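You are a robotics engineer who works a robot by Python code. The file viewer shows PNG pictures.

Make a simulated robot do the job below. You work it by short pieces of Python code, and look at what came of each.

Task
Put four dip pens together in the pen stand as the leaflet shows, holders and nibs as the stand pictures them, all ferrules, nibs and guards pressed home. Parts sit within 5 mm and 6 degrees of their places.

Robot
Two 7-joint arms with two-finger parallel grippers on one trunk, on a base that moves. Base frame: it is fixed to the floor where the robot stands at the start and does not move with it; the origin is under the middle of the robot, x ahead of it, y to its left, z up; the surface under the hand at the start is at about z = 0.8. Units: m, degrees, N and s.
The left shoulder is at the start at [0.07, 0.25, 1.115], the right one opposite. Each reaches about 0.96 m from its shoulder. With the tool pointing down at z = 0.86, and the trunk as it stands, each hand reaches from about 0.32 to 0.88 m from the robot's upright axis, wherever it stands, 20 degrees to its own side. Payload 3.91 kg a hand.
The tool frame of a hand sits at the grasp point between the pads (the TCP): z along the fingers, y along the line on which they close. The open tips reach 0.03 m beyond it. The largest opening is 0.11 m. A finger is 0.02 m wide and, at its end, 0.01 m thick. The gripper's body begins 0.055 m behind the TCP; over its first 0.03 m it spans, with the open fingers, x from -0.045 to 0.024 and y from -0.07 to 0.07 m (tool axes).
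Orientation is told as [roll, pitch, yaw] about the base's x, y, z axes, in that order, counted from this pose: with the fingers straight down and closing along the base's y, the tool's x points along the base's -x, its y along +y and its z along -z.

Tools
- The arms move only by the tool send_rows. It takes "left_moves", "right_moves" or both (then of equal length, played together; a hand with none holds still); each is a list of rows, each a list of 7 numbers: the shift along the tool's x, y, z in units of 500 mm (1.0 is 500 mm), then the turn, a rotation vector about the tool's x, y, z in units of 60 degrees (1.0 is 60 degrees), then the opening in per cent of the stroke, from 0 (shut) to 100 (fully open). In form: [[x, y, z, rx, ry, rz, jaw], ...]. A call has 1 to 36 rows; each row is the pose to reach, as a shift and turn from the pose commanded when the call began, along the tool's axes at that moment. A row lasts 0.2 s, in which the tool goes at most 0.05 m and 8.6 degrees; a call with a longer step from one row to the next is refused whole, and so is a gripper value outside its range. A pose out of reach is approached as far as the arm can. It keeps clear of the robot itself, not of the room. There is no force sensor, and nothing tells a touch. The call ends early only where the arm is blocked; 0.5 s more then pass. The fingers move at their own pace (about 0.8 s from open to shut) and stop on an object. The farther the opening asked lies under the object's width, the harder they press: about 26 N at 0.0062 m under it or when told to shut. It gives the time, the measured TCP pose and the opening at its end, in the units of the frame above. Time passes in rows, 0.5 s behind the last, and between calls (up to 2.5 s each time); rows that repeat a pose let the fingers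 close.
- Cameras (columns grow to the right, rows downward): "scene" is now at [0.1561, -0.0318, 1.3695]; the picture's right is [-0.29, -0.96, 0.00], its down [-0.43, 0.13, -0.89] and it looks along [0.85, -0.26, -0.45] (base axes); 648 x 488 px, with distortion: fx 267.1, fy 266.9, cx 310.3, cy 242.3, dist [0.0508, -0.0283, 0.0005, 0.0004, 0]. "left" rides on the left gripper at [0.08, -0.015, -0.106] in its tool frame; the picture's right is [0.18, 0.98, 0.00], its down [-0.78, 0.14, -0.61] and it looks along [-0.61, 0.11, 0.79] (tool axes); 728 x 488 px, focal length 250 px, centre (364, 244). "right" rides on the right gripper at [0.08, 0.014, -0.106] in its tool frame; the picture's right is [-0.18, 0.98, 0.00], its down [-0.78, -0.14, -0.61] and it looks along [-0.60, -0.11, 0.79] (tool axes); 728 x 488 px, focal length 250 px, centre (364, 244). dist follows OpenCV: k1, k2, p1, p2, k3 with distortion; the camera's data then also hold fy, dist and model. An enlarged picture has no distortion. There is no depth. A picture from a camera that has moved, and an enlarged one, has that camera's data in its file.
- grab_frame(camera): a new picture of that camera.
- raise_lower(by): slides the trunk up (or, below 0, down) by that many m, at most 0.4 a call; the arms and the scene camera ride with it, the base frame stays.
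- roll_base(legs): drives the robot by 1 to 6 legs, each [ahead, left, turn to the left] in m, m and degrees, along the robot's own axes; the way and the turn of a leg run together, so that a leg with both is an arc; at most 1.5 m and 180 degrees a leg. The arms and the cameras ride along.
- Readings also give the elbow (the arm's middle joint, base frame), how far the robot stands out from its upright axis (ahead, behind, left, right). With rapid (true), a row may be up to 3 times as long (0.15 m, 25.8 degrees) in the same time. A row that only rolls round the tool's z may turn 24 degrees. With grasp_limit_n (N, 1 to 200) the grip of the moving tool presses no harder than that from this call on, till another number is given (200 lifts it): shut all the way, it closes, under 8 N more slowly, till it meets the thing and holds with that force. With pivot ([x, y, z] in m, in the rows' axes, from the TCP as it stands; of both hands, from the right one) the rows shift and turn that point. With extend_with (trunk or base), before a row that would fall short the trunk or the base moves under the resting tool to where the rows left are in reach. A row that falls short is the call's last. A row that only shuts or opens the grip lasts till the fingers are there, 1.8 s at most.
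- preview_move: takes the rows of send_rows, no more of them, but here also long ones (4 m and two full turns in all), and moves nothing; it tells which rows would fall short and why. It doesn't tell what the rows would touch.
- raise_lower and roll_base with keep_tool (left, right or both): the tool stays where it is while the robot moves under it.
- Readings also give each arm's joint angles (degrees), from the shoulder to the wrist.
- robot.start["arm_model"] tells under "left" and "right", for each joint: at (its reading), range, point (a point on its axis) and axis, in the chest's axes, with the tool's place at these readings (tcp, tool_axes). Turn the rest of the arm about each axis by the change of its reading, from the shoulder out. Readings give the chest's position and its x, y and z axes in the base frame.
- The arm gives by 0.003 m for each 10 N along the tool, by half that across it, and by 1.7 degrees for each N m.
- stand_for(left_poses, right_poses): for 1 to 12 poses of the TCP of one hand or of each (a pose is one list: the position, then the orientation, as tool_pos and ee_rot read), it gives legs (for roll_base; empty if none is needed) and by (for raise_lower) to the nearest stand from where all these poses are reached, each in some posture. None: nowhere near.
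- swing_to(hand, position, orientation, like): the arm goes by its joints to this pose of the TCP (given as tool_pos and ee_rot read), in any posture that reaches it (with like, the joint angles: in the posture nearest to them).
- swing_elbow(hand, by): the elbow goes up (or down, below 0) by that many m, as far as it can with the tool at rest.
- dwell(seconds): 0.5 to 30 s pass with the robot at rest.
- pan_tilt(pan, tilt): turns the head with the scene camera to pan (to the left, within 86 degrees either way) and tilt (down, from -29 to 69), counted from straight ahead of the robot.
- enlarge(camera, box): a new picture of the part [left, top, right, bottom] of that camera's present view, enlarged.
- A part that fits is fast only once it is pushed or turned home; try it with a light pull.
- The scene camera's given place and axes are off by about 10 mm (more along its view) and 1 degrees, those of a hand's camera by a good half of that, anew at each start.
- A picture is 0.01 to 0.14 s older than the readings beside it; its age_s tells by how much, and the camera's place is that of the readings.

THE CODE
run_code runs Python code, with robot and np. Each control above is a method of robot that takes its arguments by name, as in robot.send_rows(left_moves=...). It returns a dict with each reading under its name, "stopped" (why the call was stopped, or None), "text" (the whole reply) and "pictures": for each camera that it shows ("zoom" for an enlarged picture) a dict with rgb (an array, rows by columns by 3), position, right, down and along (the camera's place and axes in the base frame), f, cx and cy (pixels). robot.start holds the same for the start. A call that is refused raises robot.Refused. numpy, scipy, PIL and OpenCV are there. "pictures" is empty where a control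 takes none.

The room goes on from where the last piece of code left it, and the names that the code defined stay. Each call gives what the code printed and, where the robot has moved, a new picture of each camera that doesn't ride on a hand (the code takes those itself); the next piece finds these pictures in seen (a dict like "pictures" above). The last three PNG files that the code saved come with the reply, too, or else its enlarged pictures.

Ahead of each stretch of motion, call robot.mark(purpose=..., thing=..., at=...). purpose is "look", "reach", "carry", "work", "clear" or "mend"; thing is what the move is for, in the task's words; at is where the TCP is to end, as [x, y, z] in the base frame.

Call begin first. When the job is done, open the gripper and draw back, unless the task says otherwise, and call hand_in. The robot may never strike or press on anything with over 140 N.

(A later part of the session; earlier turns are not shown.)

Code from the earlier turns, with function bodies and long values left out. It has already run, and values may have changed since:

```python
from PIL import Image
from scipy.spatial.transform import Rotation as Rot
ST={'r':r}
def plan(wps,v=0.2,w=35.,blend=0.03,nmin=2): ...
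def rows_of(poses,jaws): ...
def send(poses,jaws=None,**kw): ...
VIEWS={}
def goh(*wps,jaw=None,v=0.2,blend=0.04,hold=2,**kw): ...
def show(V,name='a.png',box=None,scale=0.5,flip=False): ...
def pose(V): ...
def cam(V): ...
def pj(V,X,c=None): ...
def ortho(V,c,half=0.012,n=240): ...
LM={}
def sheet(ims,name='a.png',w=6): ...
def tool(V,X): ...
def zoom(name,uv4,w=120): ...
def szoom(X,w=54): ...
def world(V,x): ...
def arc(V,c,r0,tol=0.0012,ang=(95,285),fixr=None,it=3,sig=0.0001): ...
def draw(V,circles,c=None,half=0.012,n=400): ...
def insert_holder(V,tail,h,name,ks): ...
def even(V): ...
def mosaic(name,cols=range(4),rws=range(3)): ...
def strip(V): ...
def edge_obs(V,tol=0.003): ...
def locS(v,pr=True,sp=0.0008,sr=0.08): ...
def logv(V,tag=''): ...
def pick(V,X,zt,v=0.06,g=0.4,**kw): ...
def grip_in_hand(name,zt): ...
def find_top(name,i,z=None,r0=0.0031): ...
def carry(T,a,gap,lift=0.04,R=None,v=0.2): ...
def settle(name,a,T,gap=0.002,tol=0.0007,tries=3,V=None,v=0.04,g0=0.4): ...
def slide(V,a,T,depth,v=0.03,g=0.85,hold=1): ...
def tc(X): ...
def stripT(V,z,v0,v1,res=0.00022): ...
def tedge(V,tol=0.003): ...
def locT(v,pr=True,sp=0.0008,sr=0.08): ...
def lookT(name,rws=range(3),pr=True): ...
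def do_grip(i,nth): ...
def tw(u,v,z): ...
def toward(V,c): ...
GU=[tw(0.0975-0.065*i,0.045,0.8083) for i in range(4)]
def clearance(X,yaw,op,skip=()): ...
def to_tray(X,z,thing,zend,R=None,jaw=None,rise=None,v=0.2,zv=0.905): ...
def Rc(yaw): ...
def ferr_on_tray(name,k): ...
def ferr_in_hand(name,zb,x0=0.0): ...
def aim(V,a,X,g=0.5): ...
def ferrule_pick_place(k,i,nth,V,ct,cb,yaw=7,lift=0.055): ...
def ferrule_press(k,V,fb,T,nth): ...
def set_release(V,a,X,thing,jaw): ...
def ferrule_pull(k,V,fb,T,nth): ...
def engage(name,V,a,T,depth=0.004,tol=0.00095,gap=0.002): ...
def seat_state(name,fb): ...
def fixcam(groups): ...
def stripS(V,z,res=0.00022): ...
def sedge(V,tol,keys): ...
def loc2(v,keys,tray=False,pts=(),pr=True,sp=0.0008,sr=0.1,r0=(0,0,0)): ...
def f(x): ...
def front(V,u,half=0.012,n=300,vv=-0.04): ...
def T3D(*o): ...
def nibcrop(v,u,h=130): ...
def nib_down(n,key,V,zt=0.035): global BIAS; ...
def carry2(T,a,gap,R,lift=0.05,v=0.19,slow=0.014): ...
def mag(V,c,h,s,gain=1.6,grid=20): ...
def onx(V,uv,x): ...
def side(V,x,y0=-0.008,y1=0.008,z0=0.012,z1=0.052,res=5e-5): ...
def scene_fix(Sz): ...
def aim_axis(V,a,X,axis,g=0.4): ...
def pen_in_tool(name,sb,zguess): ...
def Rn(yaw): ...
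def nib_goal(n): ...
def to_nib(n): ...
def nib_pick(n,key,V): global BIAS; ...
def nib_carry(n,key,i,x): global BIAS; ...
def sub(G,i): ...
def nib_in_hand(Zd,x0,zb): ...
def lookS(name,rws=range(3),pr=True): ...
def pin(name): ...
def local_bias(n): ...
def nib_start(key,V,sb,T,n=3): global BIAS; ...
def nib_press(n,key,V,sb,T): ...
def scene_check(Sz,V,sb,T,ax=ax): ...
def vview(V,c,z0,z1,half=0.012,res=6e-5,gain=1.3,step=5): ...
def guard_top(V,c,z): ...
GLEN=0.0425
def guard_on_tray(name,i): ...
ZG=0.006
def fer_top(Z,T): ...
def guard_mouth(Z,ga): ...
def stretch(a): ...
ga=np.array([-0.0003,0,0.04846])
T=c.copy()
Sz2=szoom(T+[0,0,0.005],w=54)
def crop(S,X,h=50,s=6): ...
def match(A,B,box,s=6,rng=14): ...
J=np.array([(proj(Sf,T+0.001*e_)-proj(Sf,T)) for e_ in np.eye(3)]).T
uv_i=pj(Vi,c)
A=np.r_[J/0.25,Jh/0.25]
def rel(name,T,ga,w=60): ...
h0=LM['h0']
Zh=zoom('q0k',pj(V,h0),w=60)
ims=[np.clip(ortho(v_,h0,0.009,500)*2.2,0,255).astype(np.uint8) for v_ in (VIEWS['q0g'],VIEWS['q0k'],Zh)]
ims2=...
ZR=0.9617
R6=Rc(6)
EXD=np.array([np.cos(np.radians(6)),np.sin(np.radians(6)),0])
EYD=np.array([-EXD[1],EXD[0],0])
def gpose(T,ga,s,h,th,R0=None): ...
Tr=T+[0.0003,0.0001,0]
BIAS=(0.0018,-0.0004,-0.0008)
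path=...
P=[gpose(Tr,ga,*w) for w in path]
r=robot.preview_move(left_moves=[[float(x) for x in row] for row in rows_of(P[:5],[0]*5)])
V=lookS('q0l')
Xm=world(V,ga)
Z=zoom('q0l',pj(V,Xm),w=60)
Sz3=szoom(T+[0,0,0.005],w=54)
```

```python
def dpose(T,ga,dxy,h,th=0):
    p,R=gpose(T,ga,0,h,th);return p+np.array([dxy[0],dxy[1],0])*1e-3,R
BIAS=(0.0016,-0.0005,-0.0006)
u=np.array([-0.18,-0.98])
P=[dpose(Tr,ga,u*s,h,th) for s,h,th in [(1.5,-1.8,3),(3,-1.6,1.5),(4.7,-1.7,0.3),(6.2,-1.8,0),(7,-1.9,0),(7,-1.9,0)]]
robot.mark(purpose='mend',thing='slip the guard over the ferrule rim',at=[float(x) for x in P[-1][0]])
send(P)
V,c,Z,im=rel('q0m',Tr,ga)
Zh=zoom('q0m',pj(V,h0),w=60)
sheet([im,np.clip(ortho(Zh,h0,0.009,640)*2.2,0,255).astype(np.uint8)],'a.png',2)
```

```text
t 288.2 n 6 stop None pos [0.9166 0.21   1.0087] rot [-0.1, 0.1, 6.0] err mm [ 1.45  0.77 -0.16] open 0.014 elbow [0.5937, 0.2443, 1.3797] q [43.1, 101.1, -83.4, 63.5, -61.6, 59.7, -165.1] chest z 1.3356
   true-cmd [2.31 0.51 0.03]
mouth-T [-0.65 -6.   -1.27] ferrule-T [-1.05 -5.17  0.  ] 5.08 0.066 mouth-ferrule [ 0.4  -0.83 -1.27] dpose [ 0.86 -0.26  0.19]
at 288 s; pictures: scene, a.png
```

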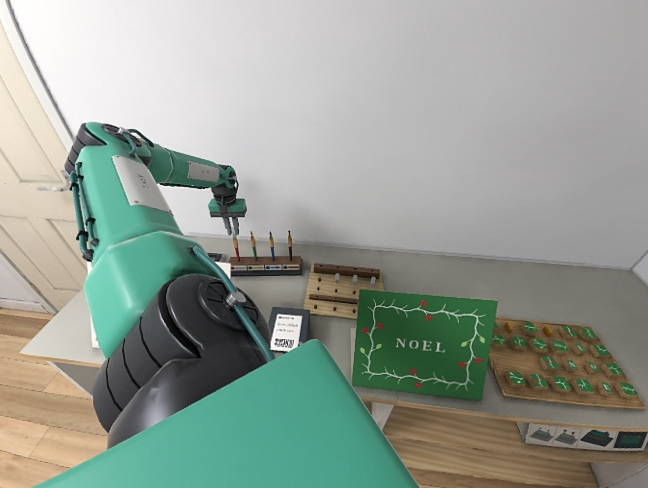

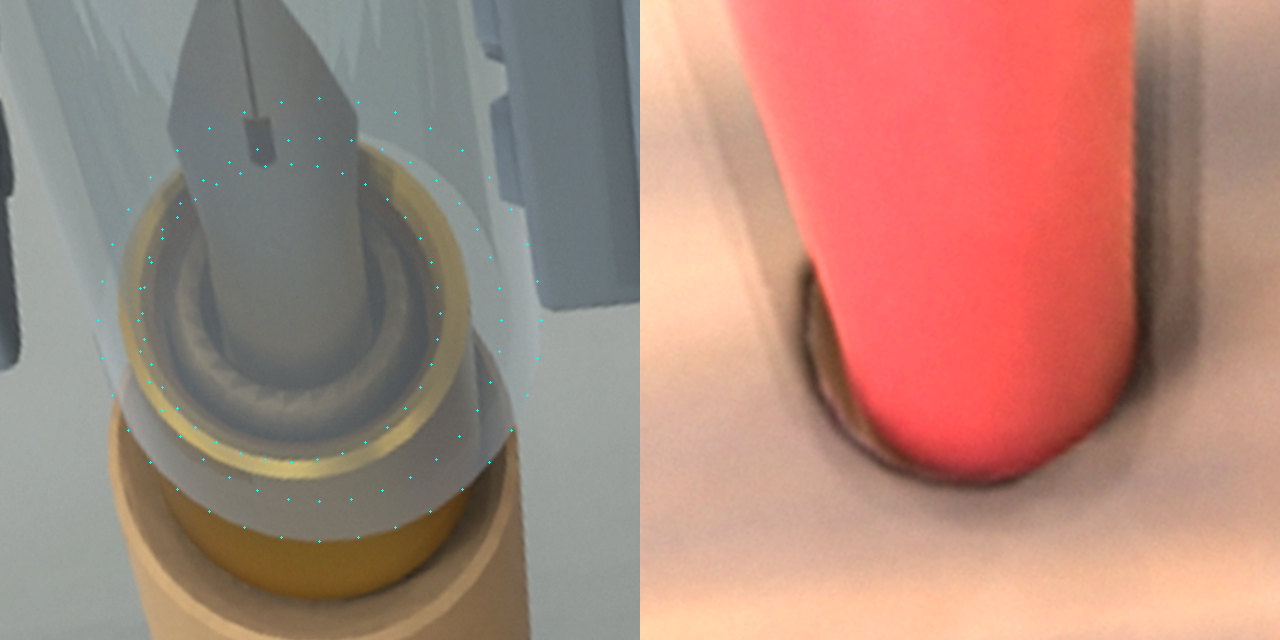

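```python
Sz4=szoom(T+[0,0,0.005],w=54)
sheet([crop(Sz2,T,h=50,s=6),crop(Sz4,T+[-0.001,-0.005,0],h=50,s=6)],'a.png',2)
df,s1=match(Sz2,Sz4,(312,235,360,283),rng=30);dp,s2=match(Sz2,Sz4,(285,296,320,319),rng=30);print(df,dp,s1,s2)
def ring_tool(V_,c_): return pj(V_,c_)
uv_i2=uv_i;uv_m=pj(V,c)
b=np.r_[(dp-df)/0.25,(uv_m-uv_i2)/0.25];x,_,_,_=np.linalg.lstsq(A,b,rcond=None);print('ferrule shift rel. hand vs q0i',x,A@x-b)
print('abs shift of ferrule in scene px',dp,'expected',J@((c-(T+[0.00298,0.00161,0]))*1000))
```

```text
[21.6667 18.8333] [16.1667 17.5   ] 0.99787843 0.89266425
ferrule shift rel. hand vs q0i [-1.0808  0.7626  1.5198] [ 4.1367 -2.0537  2.4985 -0.892 ]
abs shift of ferrule in scene px [16.1667 17.5   ] expected [17.7092 10.2542]
at 288 s; pictures: a.png
```

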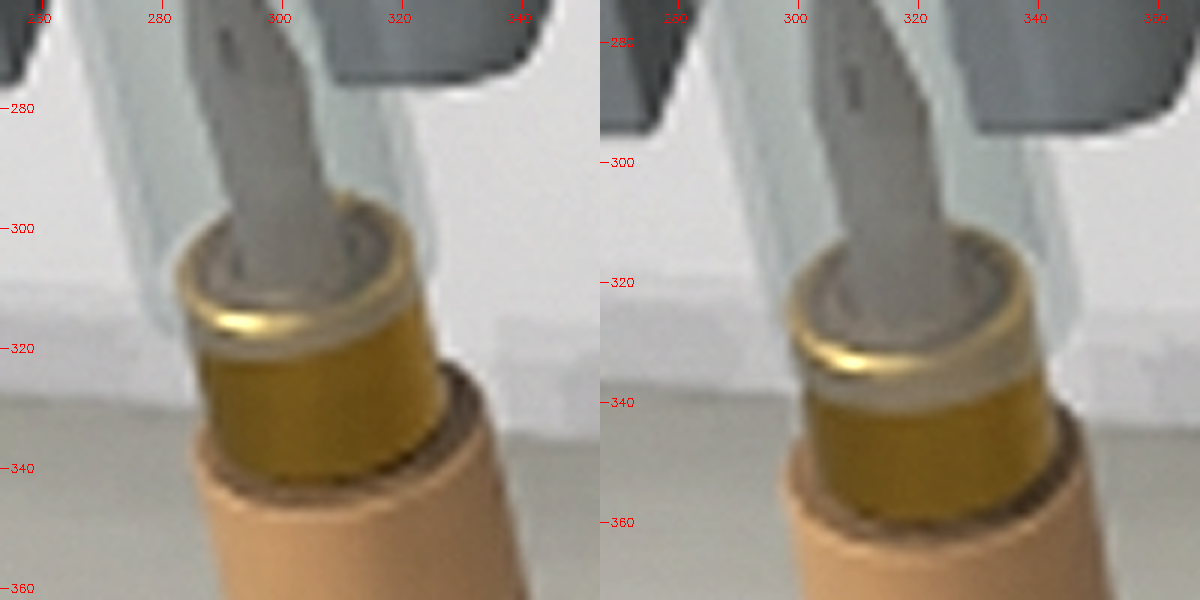

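```python
BIAS=(0.0017,-0.0004,-0.0004)
P=[dpose(Tr,ga,u*s,h) for s,h in [(5.3,-3.0),(3.5,-4.2),(1.5,-5.6),(0,-7.5),(0,-10),(0,-12),(0,-12.5),(0,-12.5)]]
robot.mark(purpose='work',thing='press the guard home on the red pen',at=[float(x) for x in P[-1][0]])
send(P)
V=lookS('q0n');logv(V);Xm=world(V,ga);print('mouth-Tr',((Xm-Tr)*1000).round(2))
Z=zoom('q0n',pj(V,Xm),w=60);guard_mouth(Z,ga)
Sz5=szoom(T+[0,0,0.005],w=54)
sheet([draw(Z,[(Xm,0.0076)],half=0.011,n=640),crop(Sz5,T,h=80,s=4)],'a.png',2)
```

```text
t 289.9 n 8 stop None pos [0.9182 0.217  0.9989] rot [-0.1, 0.1, 6.0] err mm [1.89 1.01 0.84] open 0.014 elbow [0.5928, 0.2429, 1.3754] q [42.8, 100.1, -84.8, 61.6, -60.0, 58.8, -166.7] chest z 1.3362
q0n dpose [ 0.01 -0.71  0.77 -0.09 -0.02  0.01] {'back': (0.02, 46), 'left': (0.01, 24), 'right': (-0.04, 18), 'label': (0.01, 58)}
   true-cmd [1.9  0.3  1.61]
mouth-Tr [  0.14   0.52 -10.49]
mouth far-inner [-0.84 -0.06 48.46] 0.143 near-outer [-0.16 -0.21 48.46] 0.036
at 290 s; pictures: scene, a.png
```

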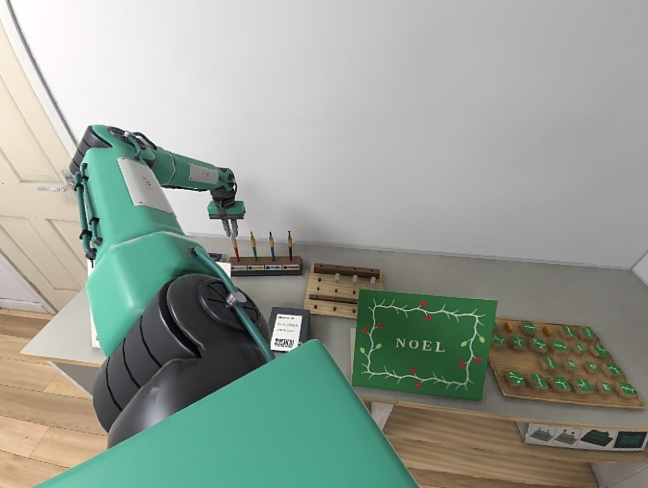

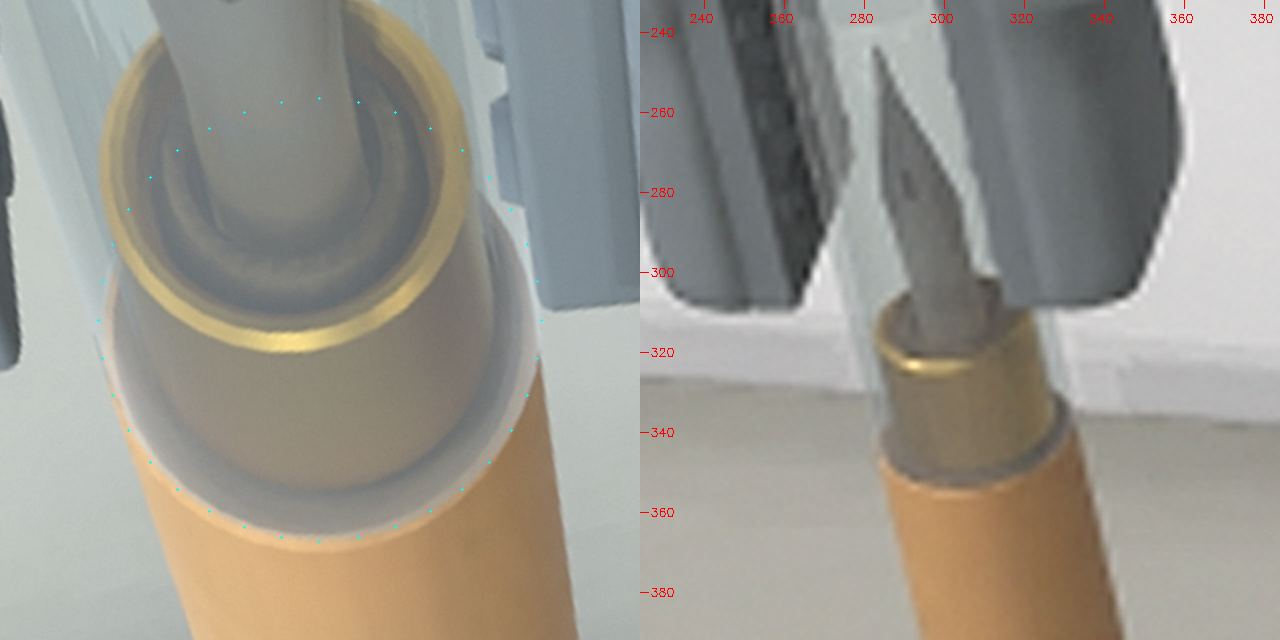

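```python
goh(dpose(Tr,ga,(0,0),-17.2),v=0.018,hold=1)
V=lookS('q0o');logv(V);Xm=world(V,ga);print('mouth-Tr',((Xm-Tr)*1000).round(2))
Z=zoom('q0o',pj(V,Xm),w=60);guard_mouth(Z,ga)
Sz5=szoom(T+[0,0,0.005],w=54)
imA=[draw(Z,[(Xm,0.0076)],half=0.011,n=640),crop(Sz5,T,h=80,s=4)]
sheet(imA,'a.png',2)
```

```text
t 290.7 n 3 stop None pos [0.9182 0.216  0.9999] rot [-0.1, -0.1, 6.1] err mm [1.89 0.01 6.54] open 0.014 elbow [0.5928, 0.2429, 1.3754] q [42.7, 100.0, -84.9, 61.5, -59.8, 58.6, -166.9] chest z 1.3349
q0o dpose [-0.43  0.32 -0.29 -0.05  0.02 -0.01] {'back': (0.03, 47), 'left': (-0.03, 24), 'right': (-0.09, 18), 'label': (0.02, 58)}
   true-cmd [1.46 0.33 6.25]
mouth-Tr [ -0.16   0.61 -10.55]
mouth far-inner [-1.23  0.15 48.46] 0.163 near-outer [-0.15 -0.21 48.46] 0.037
at 291 s; pictures: scene, a.png
```

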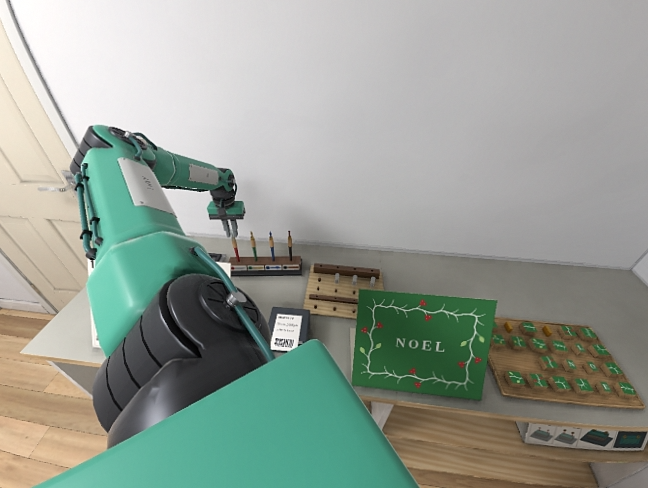

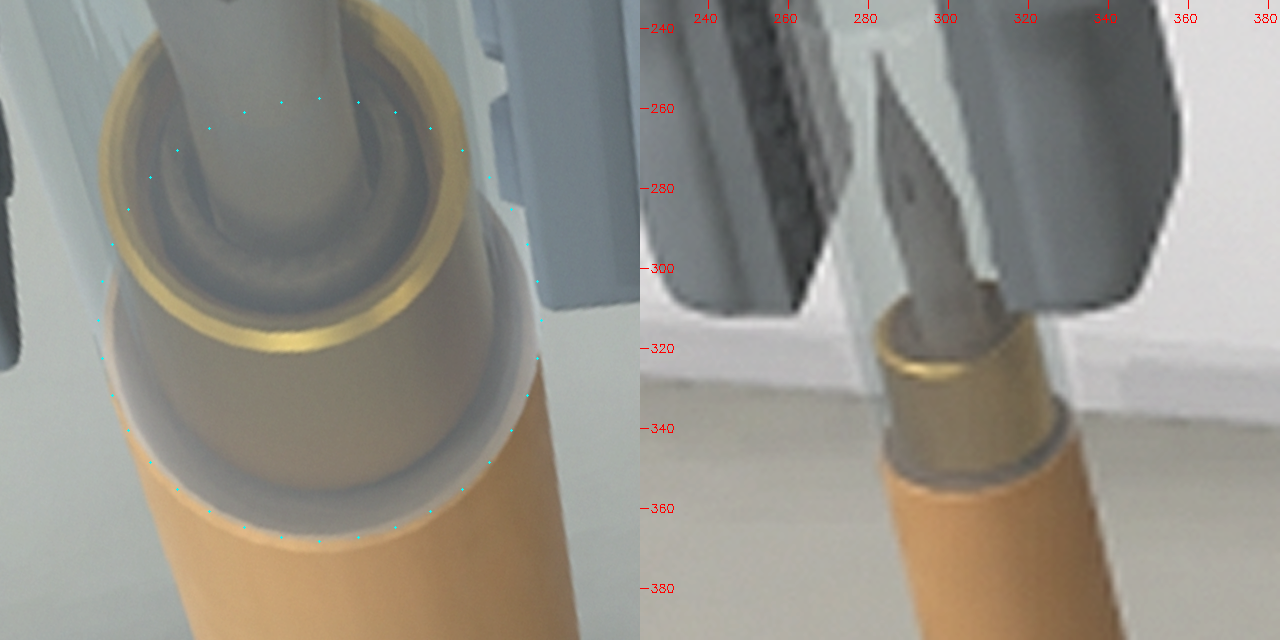

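```python
robot.mark(purpose='work',thing='light pull on the guard',at=[float(Tr[0]),float(Tr[1]),1.003])
goh(dpose(Tr,ga,(0,0.2),-7.5),v=0.025,hold=0)
V=lookS('q0p');logv(V);Xm=world(V,ga);print('mouth-Tr',((Xm-Tr)*1000).round(2))
Z=zoom('q0p',pj(V,Xm),w=60);guard_mouth(Z,ga)
Sz5=szoom(T+[0,0,0.005],w=54)
sheet([draw(Z,[(Xm,0.0076)],half=0.011,n=640),crop(Sz5,T,h=80,s=4)],'a.png',2)
```

```text
t 291.7 n 3 stop None pos [0.9184 0.2173 1.0034] rot [-0.2, 0.1, 6.0] err mm [2.09 1.11 0.34] open 0.014 elbow [0.5935, 0.2421, 1.3762] q [42.7, 100.5, -84.4, 62.0, -60.1, 59.1, -166.7] chest z 1.336
q0p dpose [ 0.11 -0.53 -0.74 -0.06  0.   -0.03] {'back': (0.04, 46), 'left': (0.0, 24), 'right': (-0.05, 21), 'label': (0.02, 58)}
   true-cmd [ 2.2   0.58 -0.4 ]
mouth-Tr [ 0.43  0.95 -7.5 ]
mouth far-inner [-0.77 -0.48 48.46] 0.094 near-outer [-0.16 -0.22 48.46] 0.032
at 292 s; pictures: scene, a.png
```

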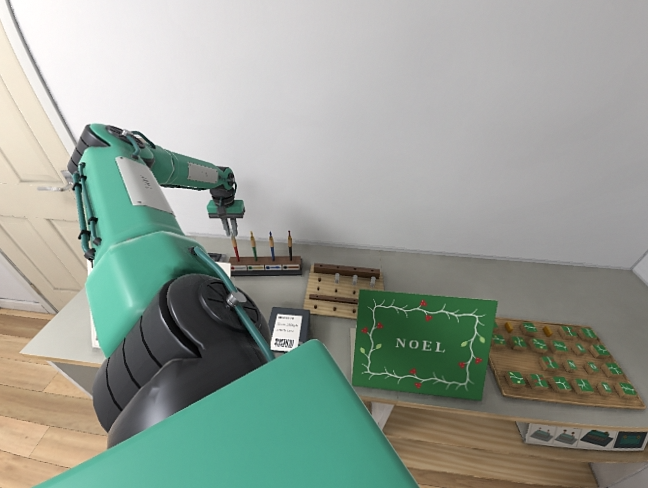

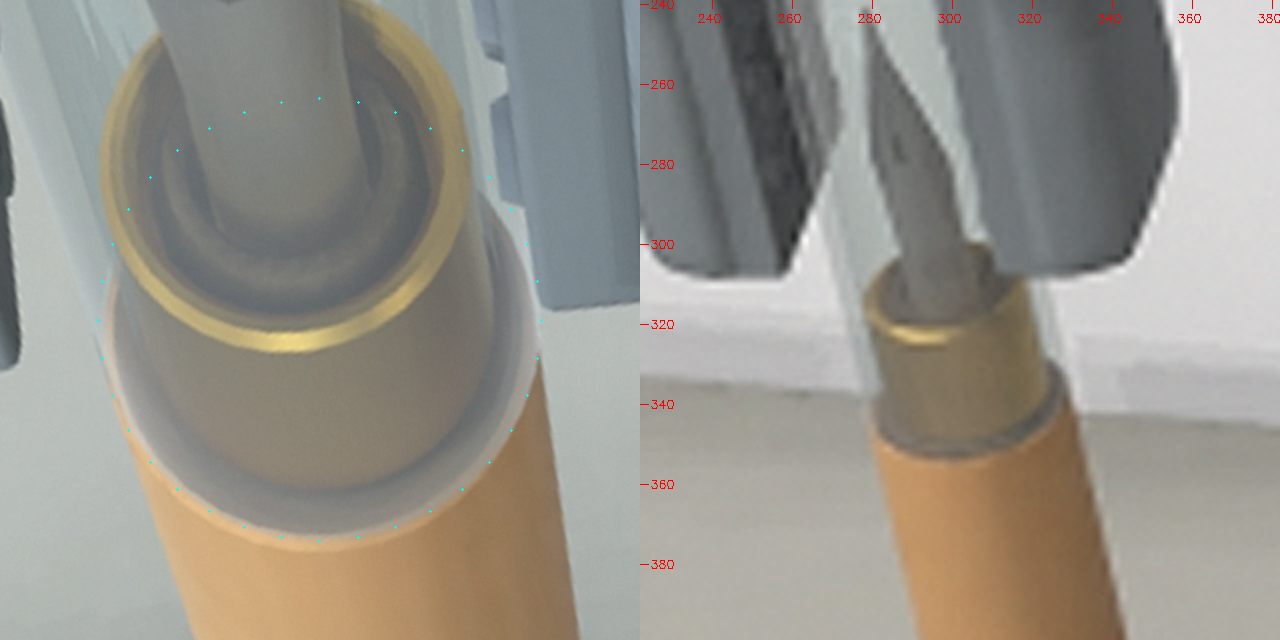

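```python
def guard_release(Tr,ga,thing):
    p,R=dpose(Tr,ga,(0,0),-10.4)
    robot.mark(purpose='clear',thing=thing,at=[float(x) for x in p])
    P=plan([(p,R)],v=0.02);return send(P+[P[-1]],[0]*len(P)+[26])
def fetch_guard(i,thing):
    global BIAS
    BIAS=(0.0006,-0.0008,0.0)
    X=GU[i]+[-0.0002,0.0002,0]-np.array(BIAS)
    to_tray(X,0.895,thing,0.857,R=Rc(6),jaw=26,rise=1.042,zv=0.93)
    V=lookT('q%da'%i);logv(V)
    cb,ct,Z=guard_on_tray('q%da'%i,i)
    return V,cb,ct,Z
BIAS=(0.0019,0.0001,-0.0004)
guard_release(Tr,ga,'guard on the red pen')
V,cb,ct,Z=fetch_guard(1,'second guard')
Image.fromarray(draw(Z,[(cb,0.0076),(ct,0.0076)],c=(cb+ct)/2,half=0.022,n=500)).save('a.png')
S1=szoom((LM['T1']+LM['T2'])/2+[0,0,-0.005],w=90)
Image.fromarray(S1['rgb']).resize((1296,976),Image.LANCZOS).save('b.png')
```

```text
t 292.5 n 3 stop None pos [0.9178 0.2158 0.9993] rot [-0.2, 0.2, 6.0] err mm [ 1.69  0.31 -0.86] open 0.0293 elbow [0.5941, 0.2417, 1.3734] q [42.6, 100.3, -84.6, 62.1, -60.0, 58.8, -166.6] chest z 1.3361
t 296.7 n 19 stop None pos [ 0.8751 -0.1708  0.8959] rot [0.1, 0.0, 6.0] err mm [ 0.33 -2.32  0.9 ] open 0.0293 elbow [0.6615, 0.0995, 1.2316] q [46.4, 69.2, -67.7, 71.6, -98.1, 67.3, -119.1] chest z 1.3353
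q1a dpose [-0.06  1.65 -0.45 -0.    0.03 -0.15] {'nb': (0.01, 23), 'nf': (0.07, 18), 'nl': (0.03, 13), 'hf': (-0.01, 23), 'tl': (-0.02, 30), 'tr': (-0.03, 14)}
   true-cmd [ 0.28 -0.67  0.45]
base [-0.11 -0.12  0.  ] 0.003 top [-0.17 -0.24 42.5 ] 0.038 in tool [-0.31 -0.68 44.65]
at 297 s; pictures: scene, a.png, b.png
```

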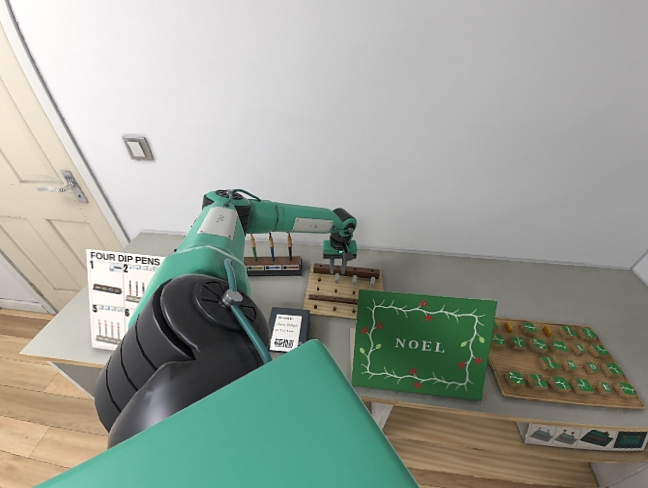

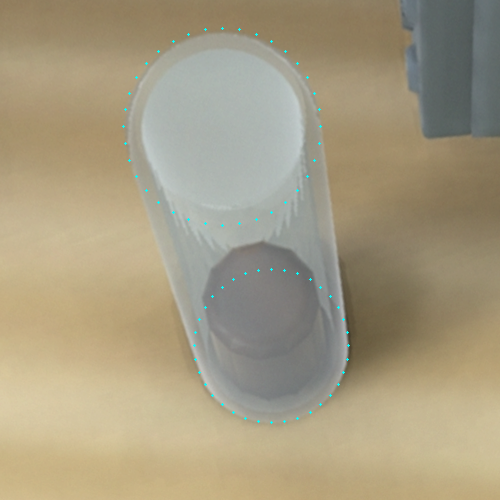

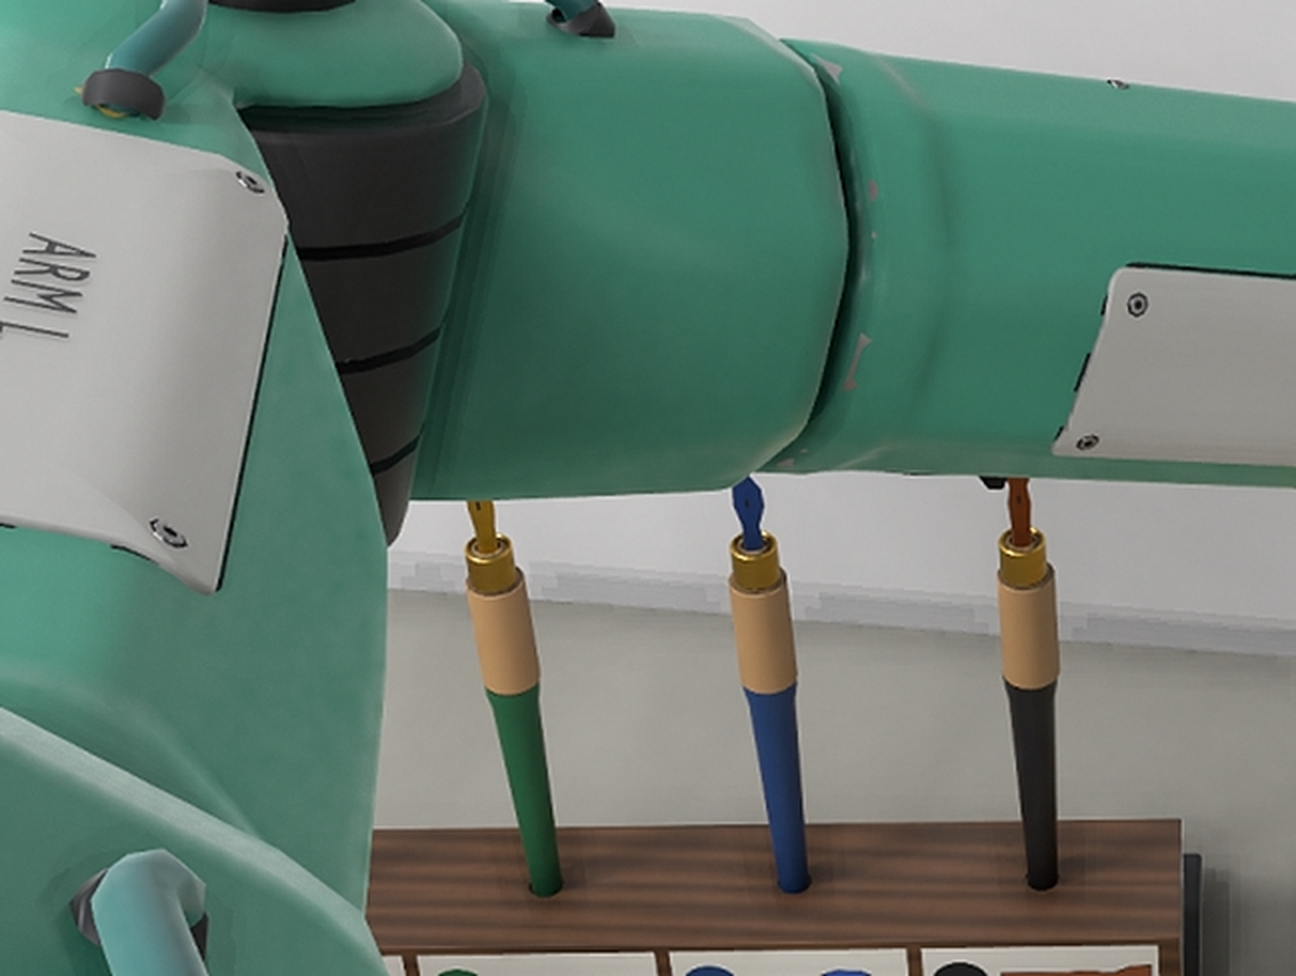

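```python
def take_guard(i,V,cb,ct):
    Xg=np.array([*((cb+ct)/2)[:2],0.8083+GLEN])
    pick(V,Xg,ZG)
    V=lookT('q%db'%i);logv(V)
    Z=zoom('q%db'%i,(1425,790),w=120);a_=toward(Z,GU[i])
    cb2,rb,e=arc(Z,cb,0.0076,tol=0.0012,ang=(a_-80,a_+80),fixr=0.0076)
    ga=tool(Z,cb2);print('bottom in tool',(ga*1000).round(2),e)
    assert 0.0132<ST['r']['left_opening']<0.0152 and abs(ga[0])<0.002 and abs(ga[1])<0.0012 and 0.046<ga[2]<0.051
    ga[1]=0;return ga
def bring_guard(i,ga,thing,bias,dx=0.0):
    global BIAS
    BIAS=bias;T=LM['T%d'%i].copy();T[2]=ZR
    robot.mark(purpose='carry',thing=thing,at=[float(T[0]),float(T[1]),1.0])
    carry2(T+dx*EXD,ga,0.037,R6,lift=0.05)
    n='q%dc'%i;V=lookS(n);logv(V);print('offset',((world(V,ga)-T)*1000).round(2))
    Z=zoom(n,(1425,760),w=120)
    c,r,e=fer_top(Z,T);print('ferrule',((c-T)*1000).round(2),r,e)
    m1,m2=guard_mouth(Z,ga)
    sheet([draw(Z,[(c,r),(c,0.00585)],half=0.012,n=500),stretch(draw(Z,[(m1,0.00625),(m2,0.0076)],half=0.012,n=500))],'a.png',2)
    return V,T,c,Z
ga=take_guard(1,V,cb,ct)
V,T,c,Z=bring_guard(1,ga,'guard to the green pen',(0.0016,-0.0004,-0.0005))
show(V,'b.png',box=(400,300,2200,1200),scale=0.7)
```

```text
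t 298.5 n 7 stop None pos [ 0.8757 -0.1688  0.8572] rot [0.1, 0.1, 6.0] err mm [0.74 0.13 0.58] open 0.0142 elbow [0.6599, 0.0856, 1.2143] q [44.2, 66.1, -68.3, 67.1, -98.3, 64.0, -120.7] chest z 1.3353
q1b dpose [-1.07 -0.63 -0.69  0.01  0.04 -0.18] {'nb': (0.0, 23), 'nf': (0.04, 18), 'nl': (0.1, 14), 'hf': (-0.03, 22), 'tl': (-0.04, 30), 'tr': (-0.06, 11)}
   true-cmd [-0.33 -0.51 -0.11]
bottom in tool [-0.54 -0.17 48.21] 0.009623823527054931
t 302.2 n 18 stop None pos [0.9264 0.1479 1.0478] rot [0.0, 0.1, 6.0] err mm [ 1.39 -0.7   0.39] open 0.014 elbow [0.5935, 0.2441, 1.3789] q [45.6, 100.6, -74.6, 68.5, -71.4, 66.9, -154.9] chest z 1.3362
q1c dpose [-0.14 -0.08 -0.95 -0.02  0.07 -0.01] {'back': (0.1, 47), 'left': (-0.01, 24), 'right': (-0.05, 20), 'label': (0.06, 58)}
   true-cmd [ 1.25 -0.78 -0.56]
offset [-0.49 -0.4  36.93]
ferrule [-0.32 -0.01  0.  ] 0.005140250285397854 0.10683793222139226
mouth far-inner [-0.82 -0.08 48.21] 0.001 near-outer [-0.35 -0.14 48.21] 0.017
at 302 s; pictures: scene, a.png, b.png
```

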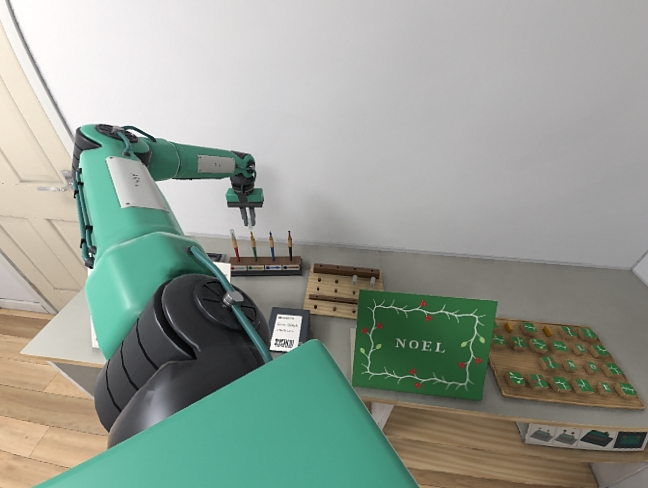

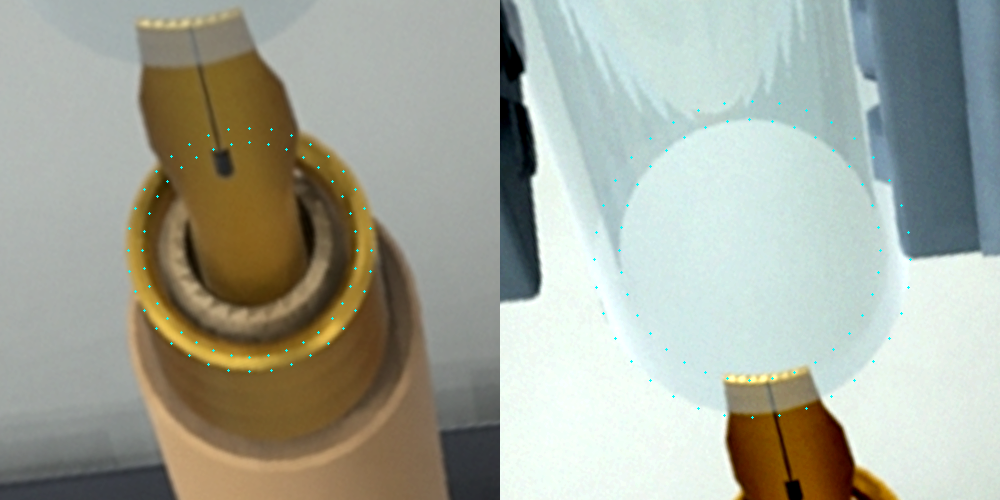

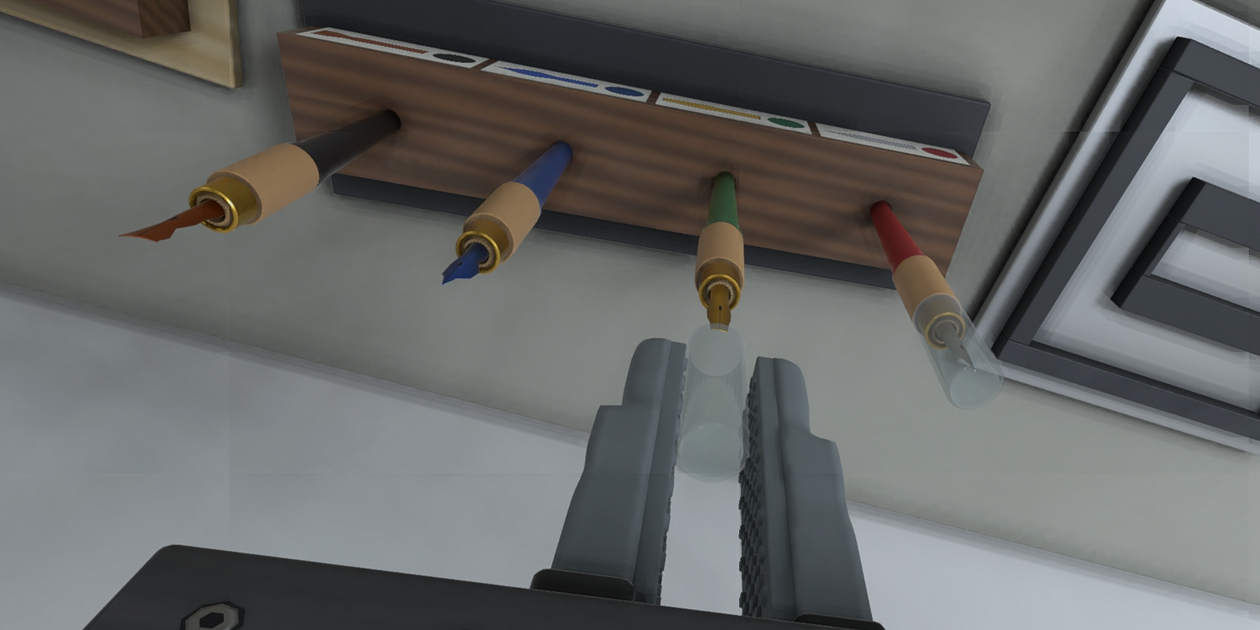

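```python
def land(i,Tr,ga,hs=(33,26,17,9,3.5,0.5,-1.5,-2.3,-2.3),dxs=None):
    dxs=dxs or [0]*len(hs)
    send([gpose(Tr,ga,s,h,0) for h,s in zip(hs,dxs)])
    return rel('q%dd'%i,Tr,ga)
ga=np.array([-0.00055,-0.0001,0.04821]);Tr=c+[-0.00015,0,0]
BIAS=(0.0014,-0.0006,-0.0004)
V,c,Z,im=land(1,Tr,ga);sheet([im],'a.png',1)
```

```text
t 304.1 n 9 stop None pos [0.9274 0.149  1.0111] rot [-0.1, 0.1, 6.1] err mm [2.69 0.11 3.09] open 0.014 elbow [0.6024, 0.2366, 1.3679] q [43.9, 97.9, -77.5, 66.1, -69.3, 62.6, -156.3] chest z 1.3363
   true-cmd [ 2.34 -0.2   2.18]
mouth-T [0.82 0.29 0.28] ferrule-T [ 0.44 -0.52  0.  ] 5.11 0.071 mouth-ferrule [0.38 0.81 0.28] dpose [-0.35 -0.31 -0.91]
at 304 s; pictures: scene, a.png
```

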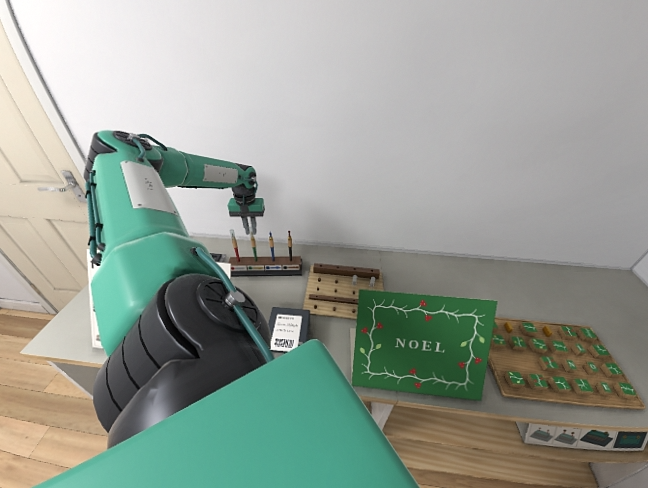

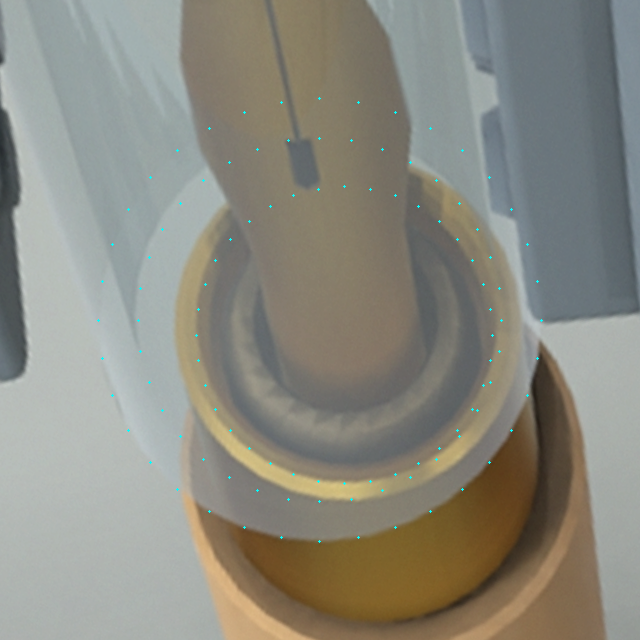

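```python
def slip(i,V,Z,Tr,ga,tag='e',L_=7.0,h0_=None):
    Xm=world(V,ga);c_,r,e=fer_top(Z,Xm);d=(Xm-c_)[:2]*1000;u=-d/np.linalg.norm(d)
    hc=(Xm[2]-ZR)*1000 if h0_ is None else h0_
    s0=(Xm-Tr)[:2]*1000;print('d',d.round(2),'u',u.round(2),'contact h',round(hc,2))
    P=[dpose(Tr,ga,s0+(u*L_-s0)*f,hc+h) for f,h in [(0.2,-2.0),(0.45,-1.8),(0.7,-1.8),(0.9,-1.9),(1,-2.1),(1,-2.1)]]
    robot.mark(purpose='work',thing='slip the guard over the ferrule rim',at=[float(x) for x in P[-1][0]])
    send(P)
    return (u,)+rel('q%d%s'%(i,tag),Tr,ga)
BIAS=(0.0017,-0.0004,-0.0004)
u,V,c,Z,im=slip(1,V,Z,Tr,ga)
Sz4=szoom(Tr+[0,0,0.005],w=54)
sheet([im,crop(Sz4,c,h=64,s=5)],'a.png',2)
```

```text
d [0.51 0.84] u [-0.52 -0.85] contact h 0.28
t 305.4 n 6 stop None pos [0.9224 0.1423 1.0104] rot [0.1, 0.0, 6.1] err mm [ 1.63 -0.41  1.91] open 0.014 elbow [0.6006, 0.2352, 1.3684] q [43.8, 98.3, -77.2, 67.9, -70.1, 62.3, -154.7] chest z 1.3362
   true-cmd [ 1.87 -0.72  1.58]
mouth-T [-3.52 -6.23  0.16] ferrule-T [-4.   -7.02  0.  ] 5.09 0.071 mouth-ferrule [0.48 0.79 0.16] dpose [ 0.24 -0.31 -0.33]
at 305 s; pictures: scene, a.png
```

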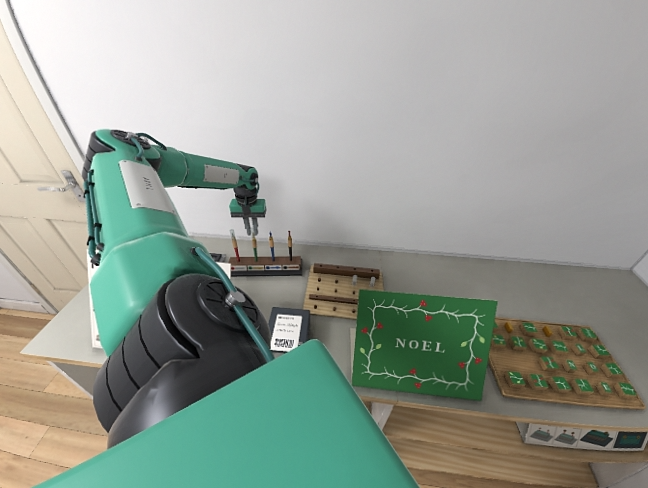

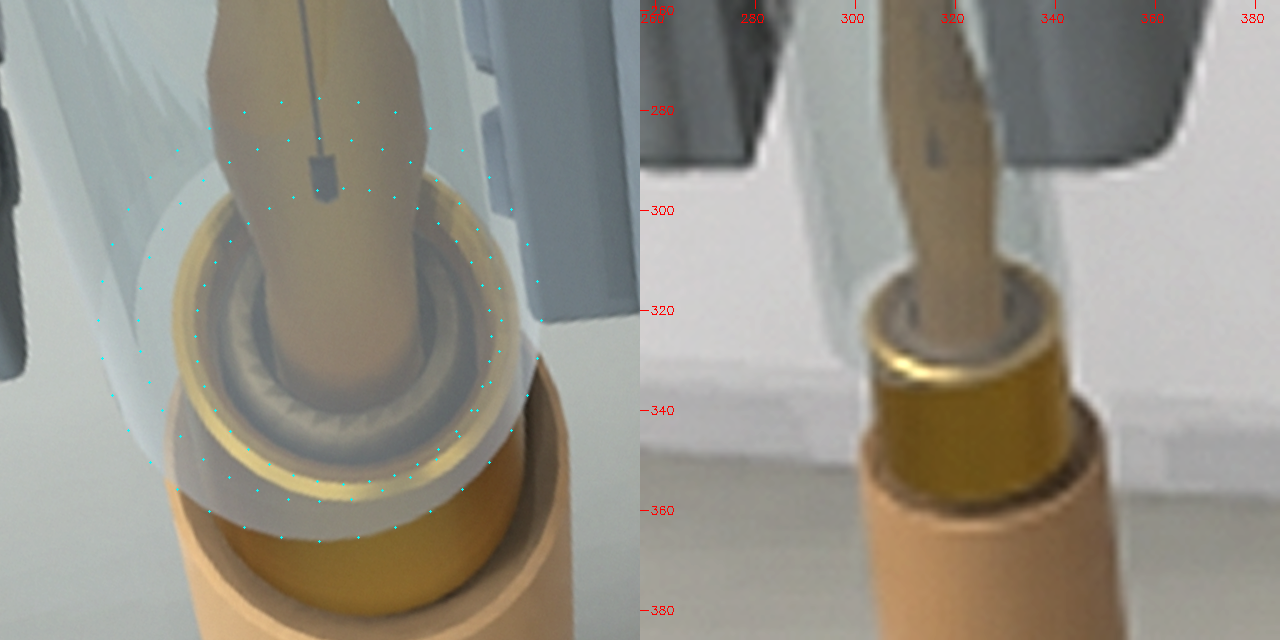

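```python
h1=LM['h1'];Zh=zoom('q1e',pj(V,h1),w=60)
ims=[np.clip(ortho(Zh,h1,0.009,500)*2.2,0,255).astype(np.uint8)]
for n in 'EFGHIJKLMNOPQRSTUVW':
    V_=VIEWS[n];p_,R_=pose(V_);print(n,p_.round(4),round(V_.get('open',0),4),end=' | ')
sheet(ims,'a.png',1)
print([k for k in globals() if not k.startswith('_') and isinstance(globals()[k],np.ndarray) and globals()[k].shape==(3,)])
```

```text
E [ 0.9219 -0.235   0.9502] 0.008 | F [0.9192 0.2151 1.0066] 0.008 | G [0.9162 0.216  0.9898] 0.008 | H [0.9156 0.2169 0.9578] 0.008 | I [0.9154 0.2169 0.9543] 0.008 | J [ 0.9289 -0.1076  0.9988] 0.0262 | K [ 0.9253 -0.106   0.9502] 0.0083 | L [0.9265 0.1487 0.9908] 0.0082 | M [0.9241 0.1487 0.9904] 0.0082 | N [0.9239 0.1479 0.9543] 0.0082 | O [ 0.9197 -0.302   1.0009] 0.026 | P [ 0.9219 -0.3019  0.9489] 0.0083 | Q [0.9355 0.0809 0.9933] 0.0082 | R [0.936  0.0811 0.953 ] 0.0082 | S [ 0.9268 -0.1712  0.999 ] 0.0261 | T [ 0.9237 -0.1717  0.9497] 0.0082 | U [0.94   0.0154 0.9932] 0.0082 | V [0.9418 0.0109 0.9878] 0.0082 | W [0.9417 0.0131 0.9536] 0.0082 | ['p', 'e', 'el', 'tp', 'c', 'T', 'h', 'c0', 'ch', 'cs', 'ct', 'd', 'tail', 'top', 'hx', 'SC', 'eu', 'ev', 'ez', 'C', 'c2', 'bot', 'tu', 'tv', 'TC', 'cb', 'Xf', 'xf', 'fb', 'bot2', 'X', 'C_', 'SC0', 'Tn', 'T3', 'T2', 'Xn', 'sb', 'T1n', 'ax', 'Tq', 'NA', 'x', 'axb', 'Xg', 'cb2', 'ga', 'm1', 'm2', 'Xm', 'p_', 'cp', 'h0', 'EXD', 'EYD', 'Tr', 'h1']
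at 305 s; pictures: a.png
```

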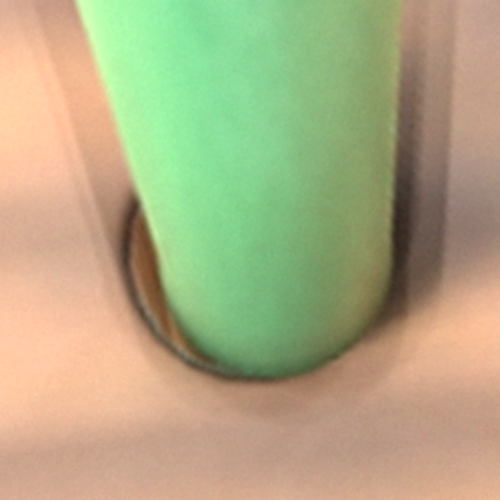

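```python
P=[dpose(Tr,ga,u*s,h) for s,h in [(8.2,-1.3),(9.3,-1.3),(9.3,-1.6)]]
send(P)
V,c,Z,im=rel('q1f',Tr,ga)
Sz4=szoom(Tr+[0,0,0.005],w=54)
sheet([im,crop(Sz4,c,h=64,s=5)],'a.png',2)
```

```text
t 306.4 n 3 stop None pos [0.9208 0.1402 1.0097] rot [0.2, 0.0, 6.2] err mm [ 1.23 -0.55  0.99] open 0.014 elbow [0.5988, 0.2368, 1.369] q [43.7, 98.5, -77.1, 68.5, -70.4, 62.2, -154.1] chest z 1.3362
   true-cmd [ 1.66 -0.56  1.35]
mouth-T [-4.93 -7.93  0.15] ferrule-T [-5.28 -8.42  0.  ] 5.12 0.082 mouth-ferrule [0.35 0.49 0.15] dpose [ 0.43 -0.01  0.36]
at 306 s; pictures: scene, a.png
```

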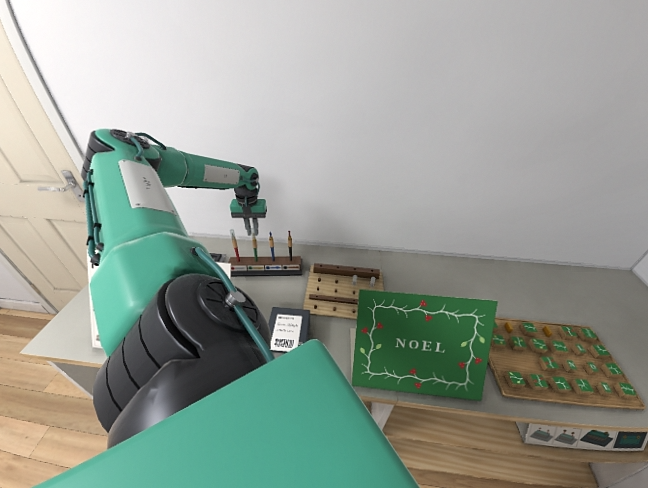

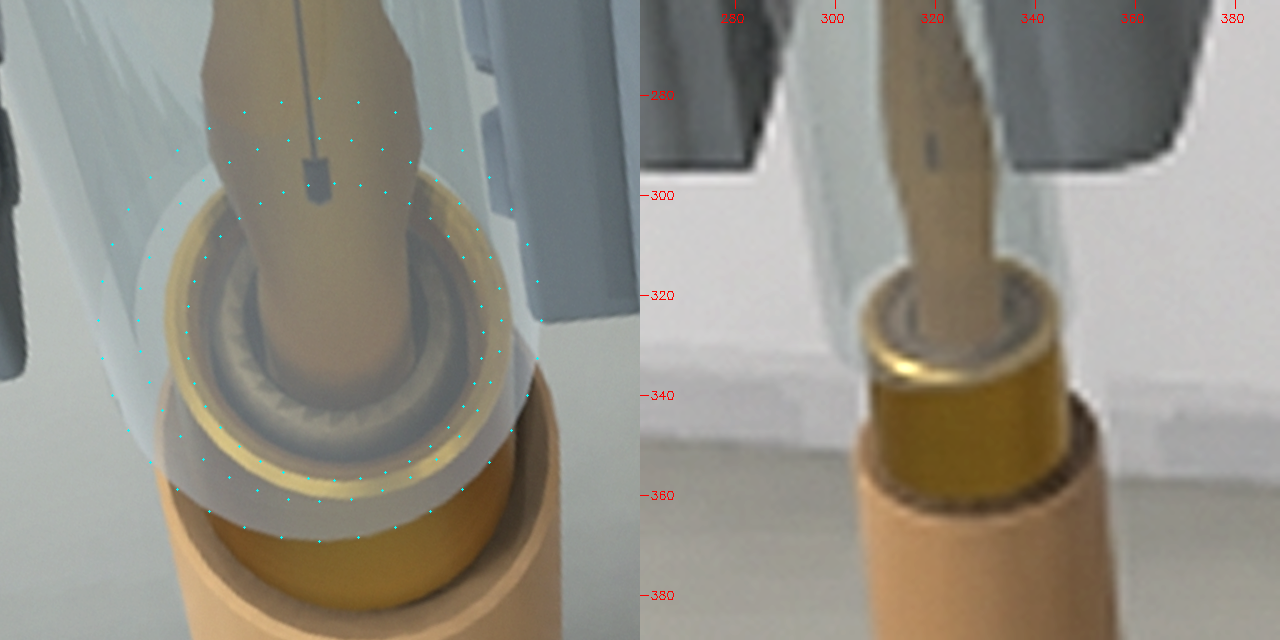

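```python
P=[dpose(Tr,ga,u*s,h) for s,h in [(10.1,-1.5),(10.6,-1.8)]]
send(P)
V,c,Z,im=rel('q1g',Tr,ga)
Sz4=szoom(Tr+[0,0,0.005],w=54)
sheet([im,crop(Sz4,c,h=64,s=5)],'a.png',2)
```

```text
t 307.3 n 2 stop None pos [0.9212 0.14   1.0097] rot [0.2, 0.1, 6.2] err mm [2.31 0.36 1.19] open 0.014 elbow [0.6006, 0.2345, 1.3677] q [43.7, 98.4, -77.0, 68.3, -70.4, 62.3, -154.1] chest z 1.3362
   true-cmd [2.87 0.52 1.56]
mouth-T [-4.48 -7.96  0.15] ferrule-T [-4.79 -8.34  0.  ] 5.09 0.067 mouth-ferrule [0.32 0.37 0.15] dpose [0.56 0.16 0.37]
at 307 s; pictures: scene, a.png
```

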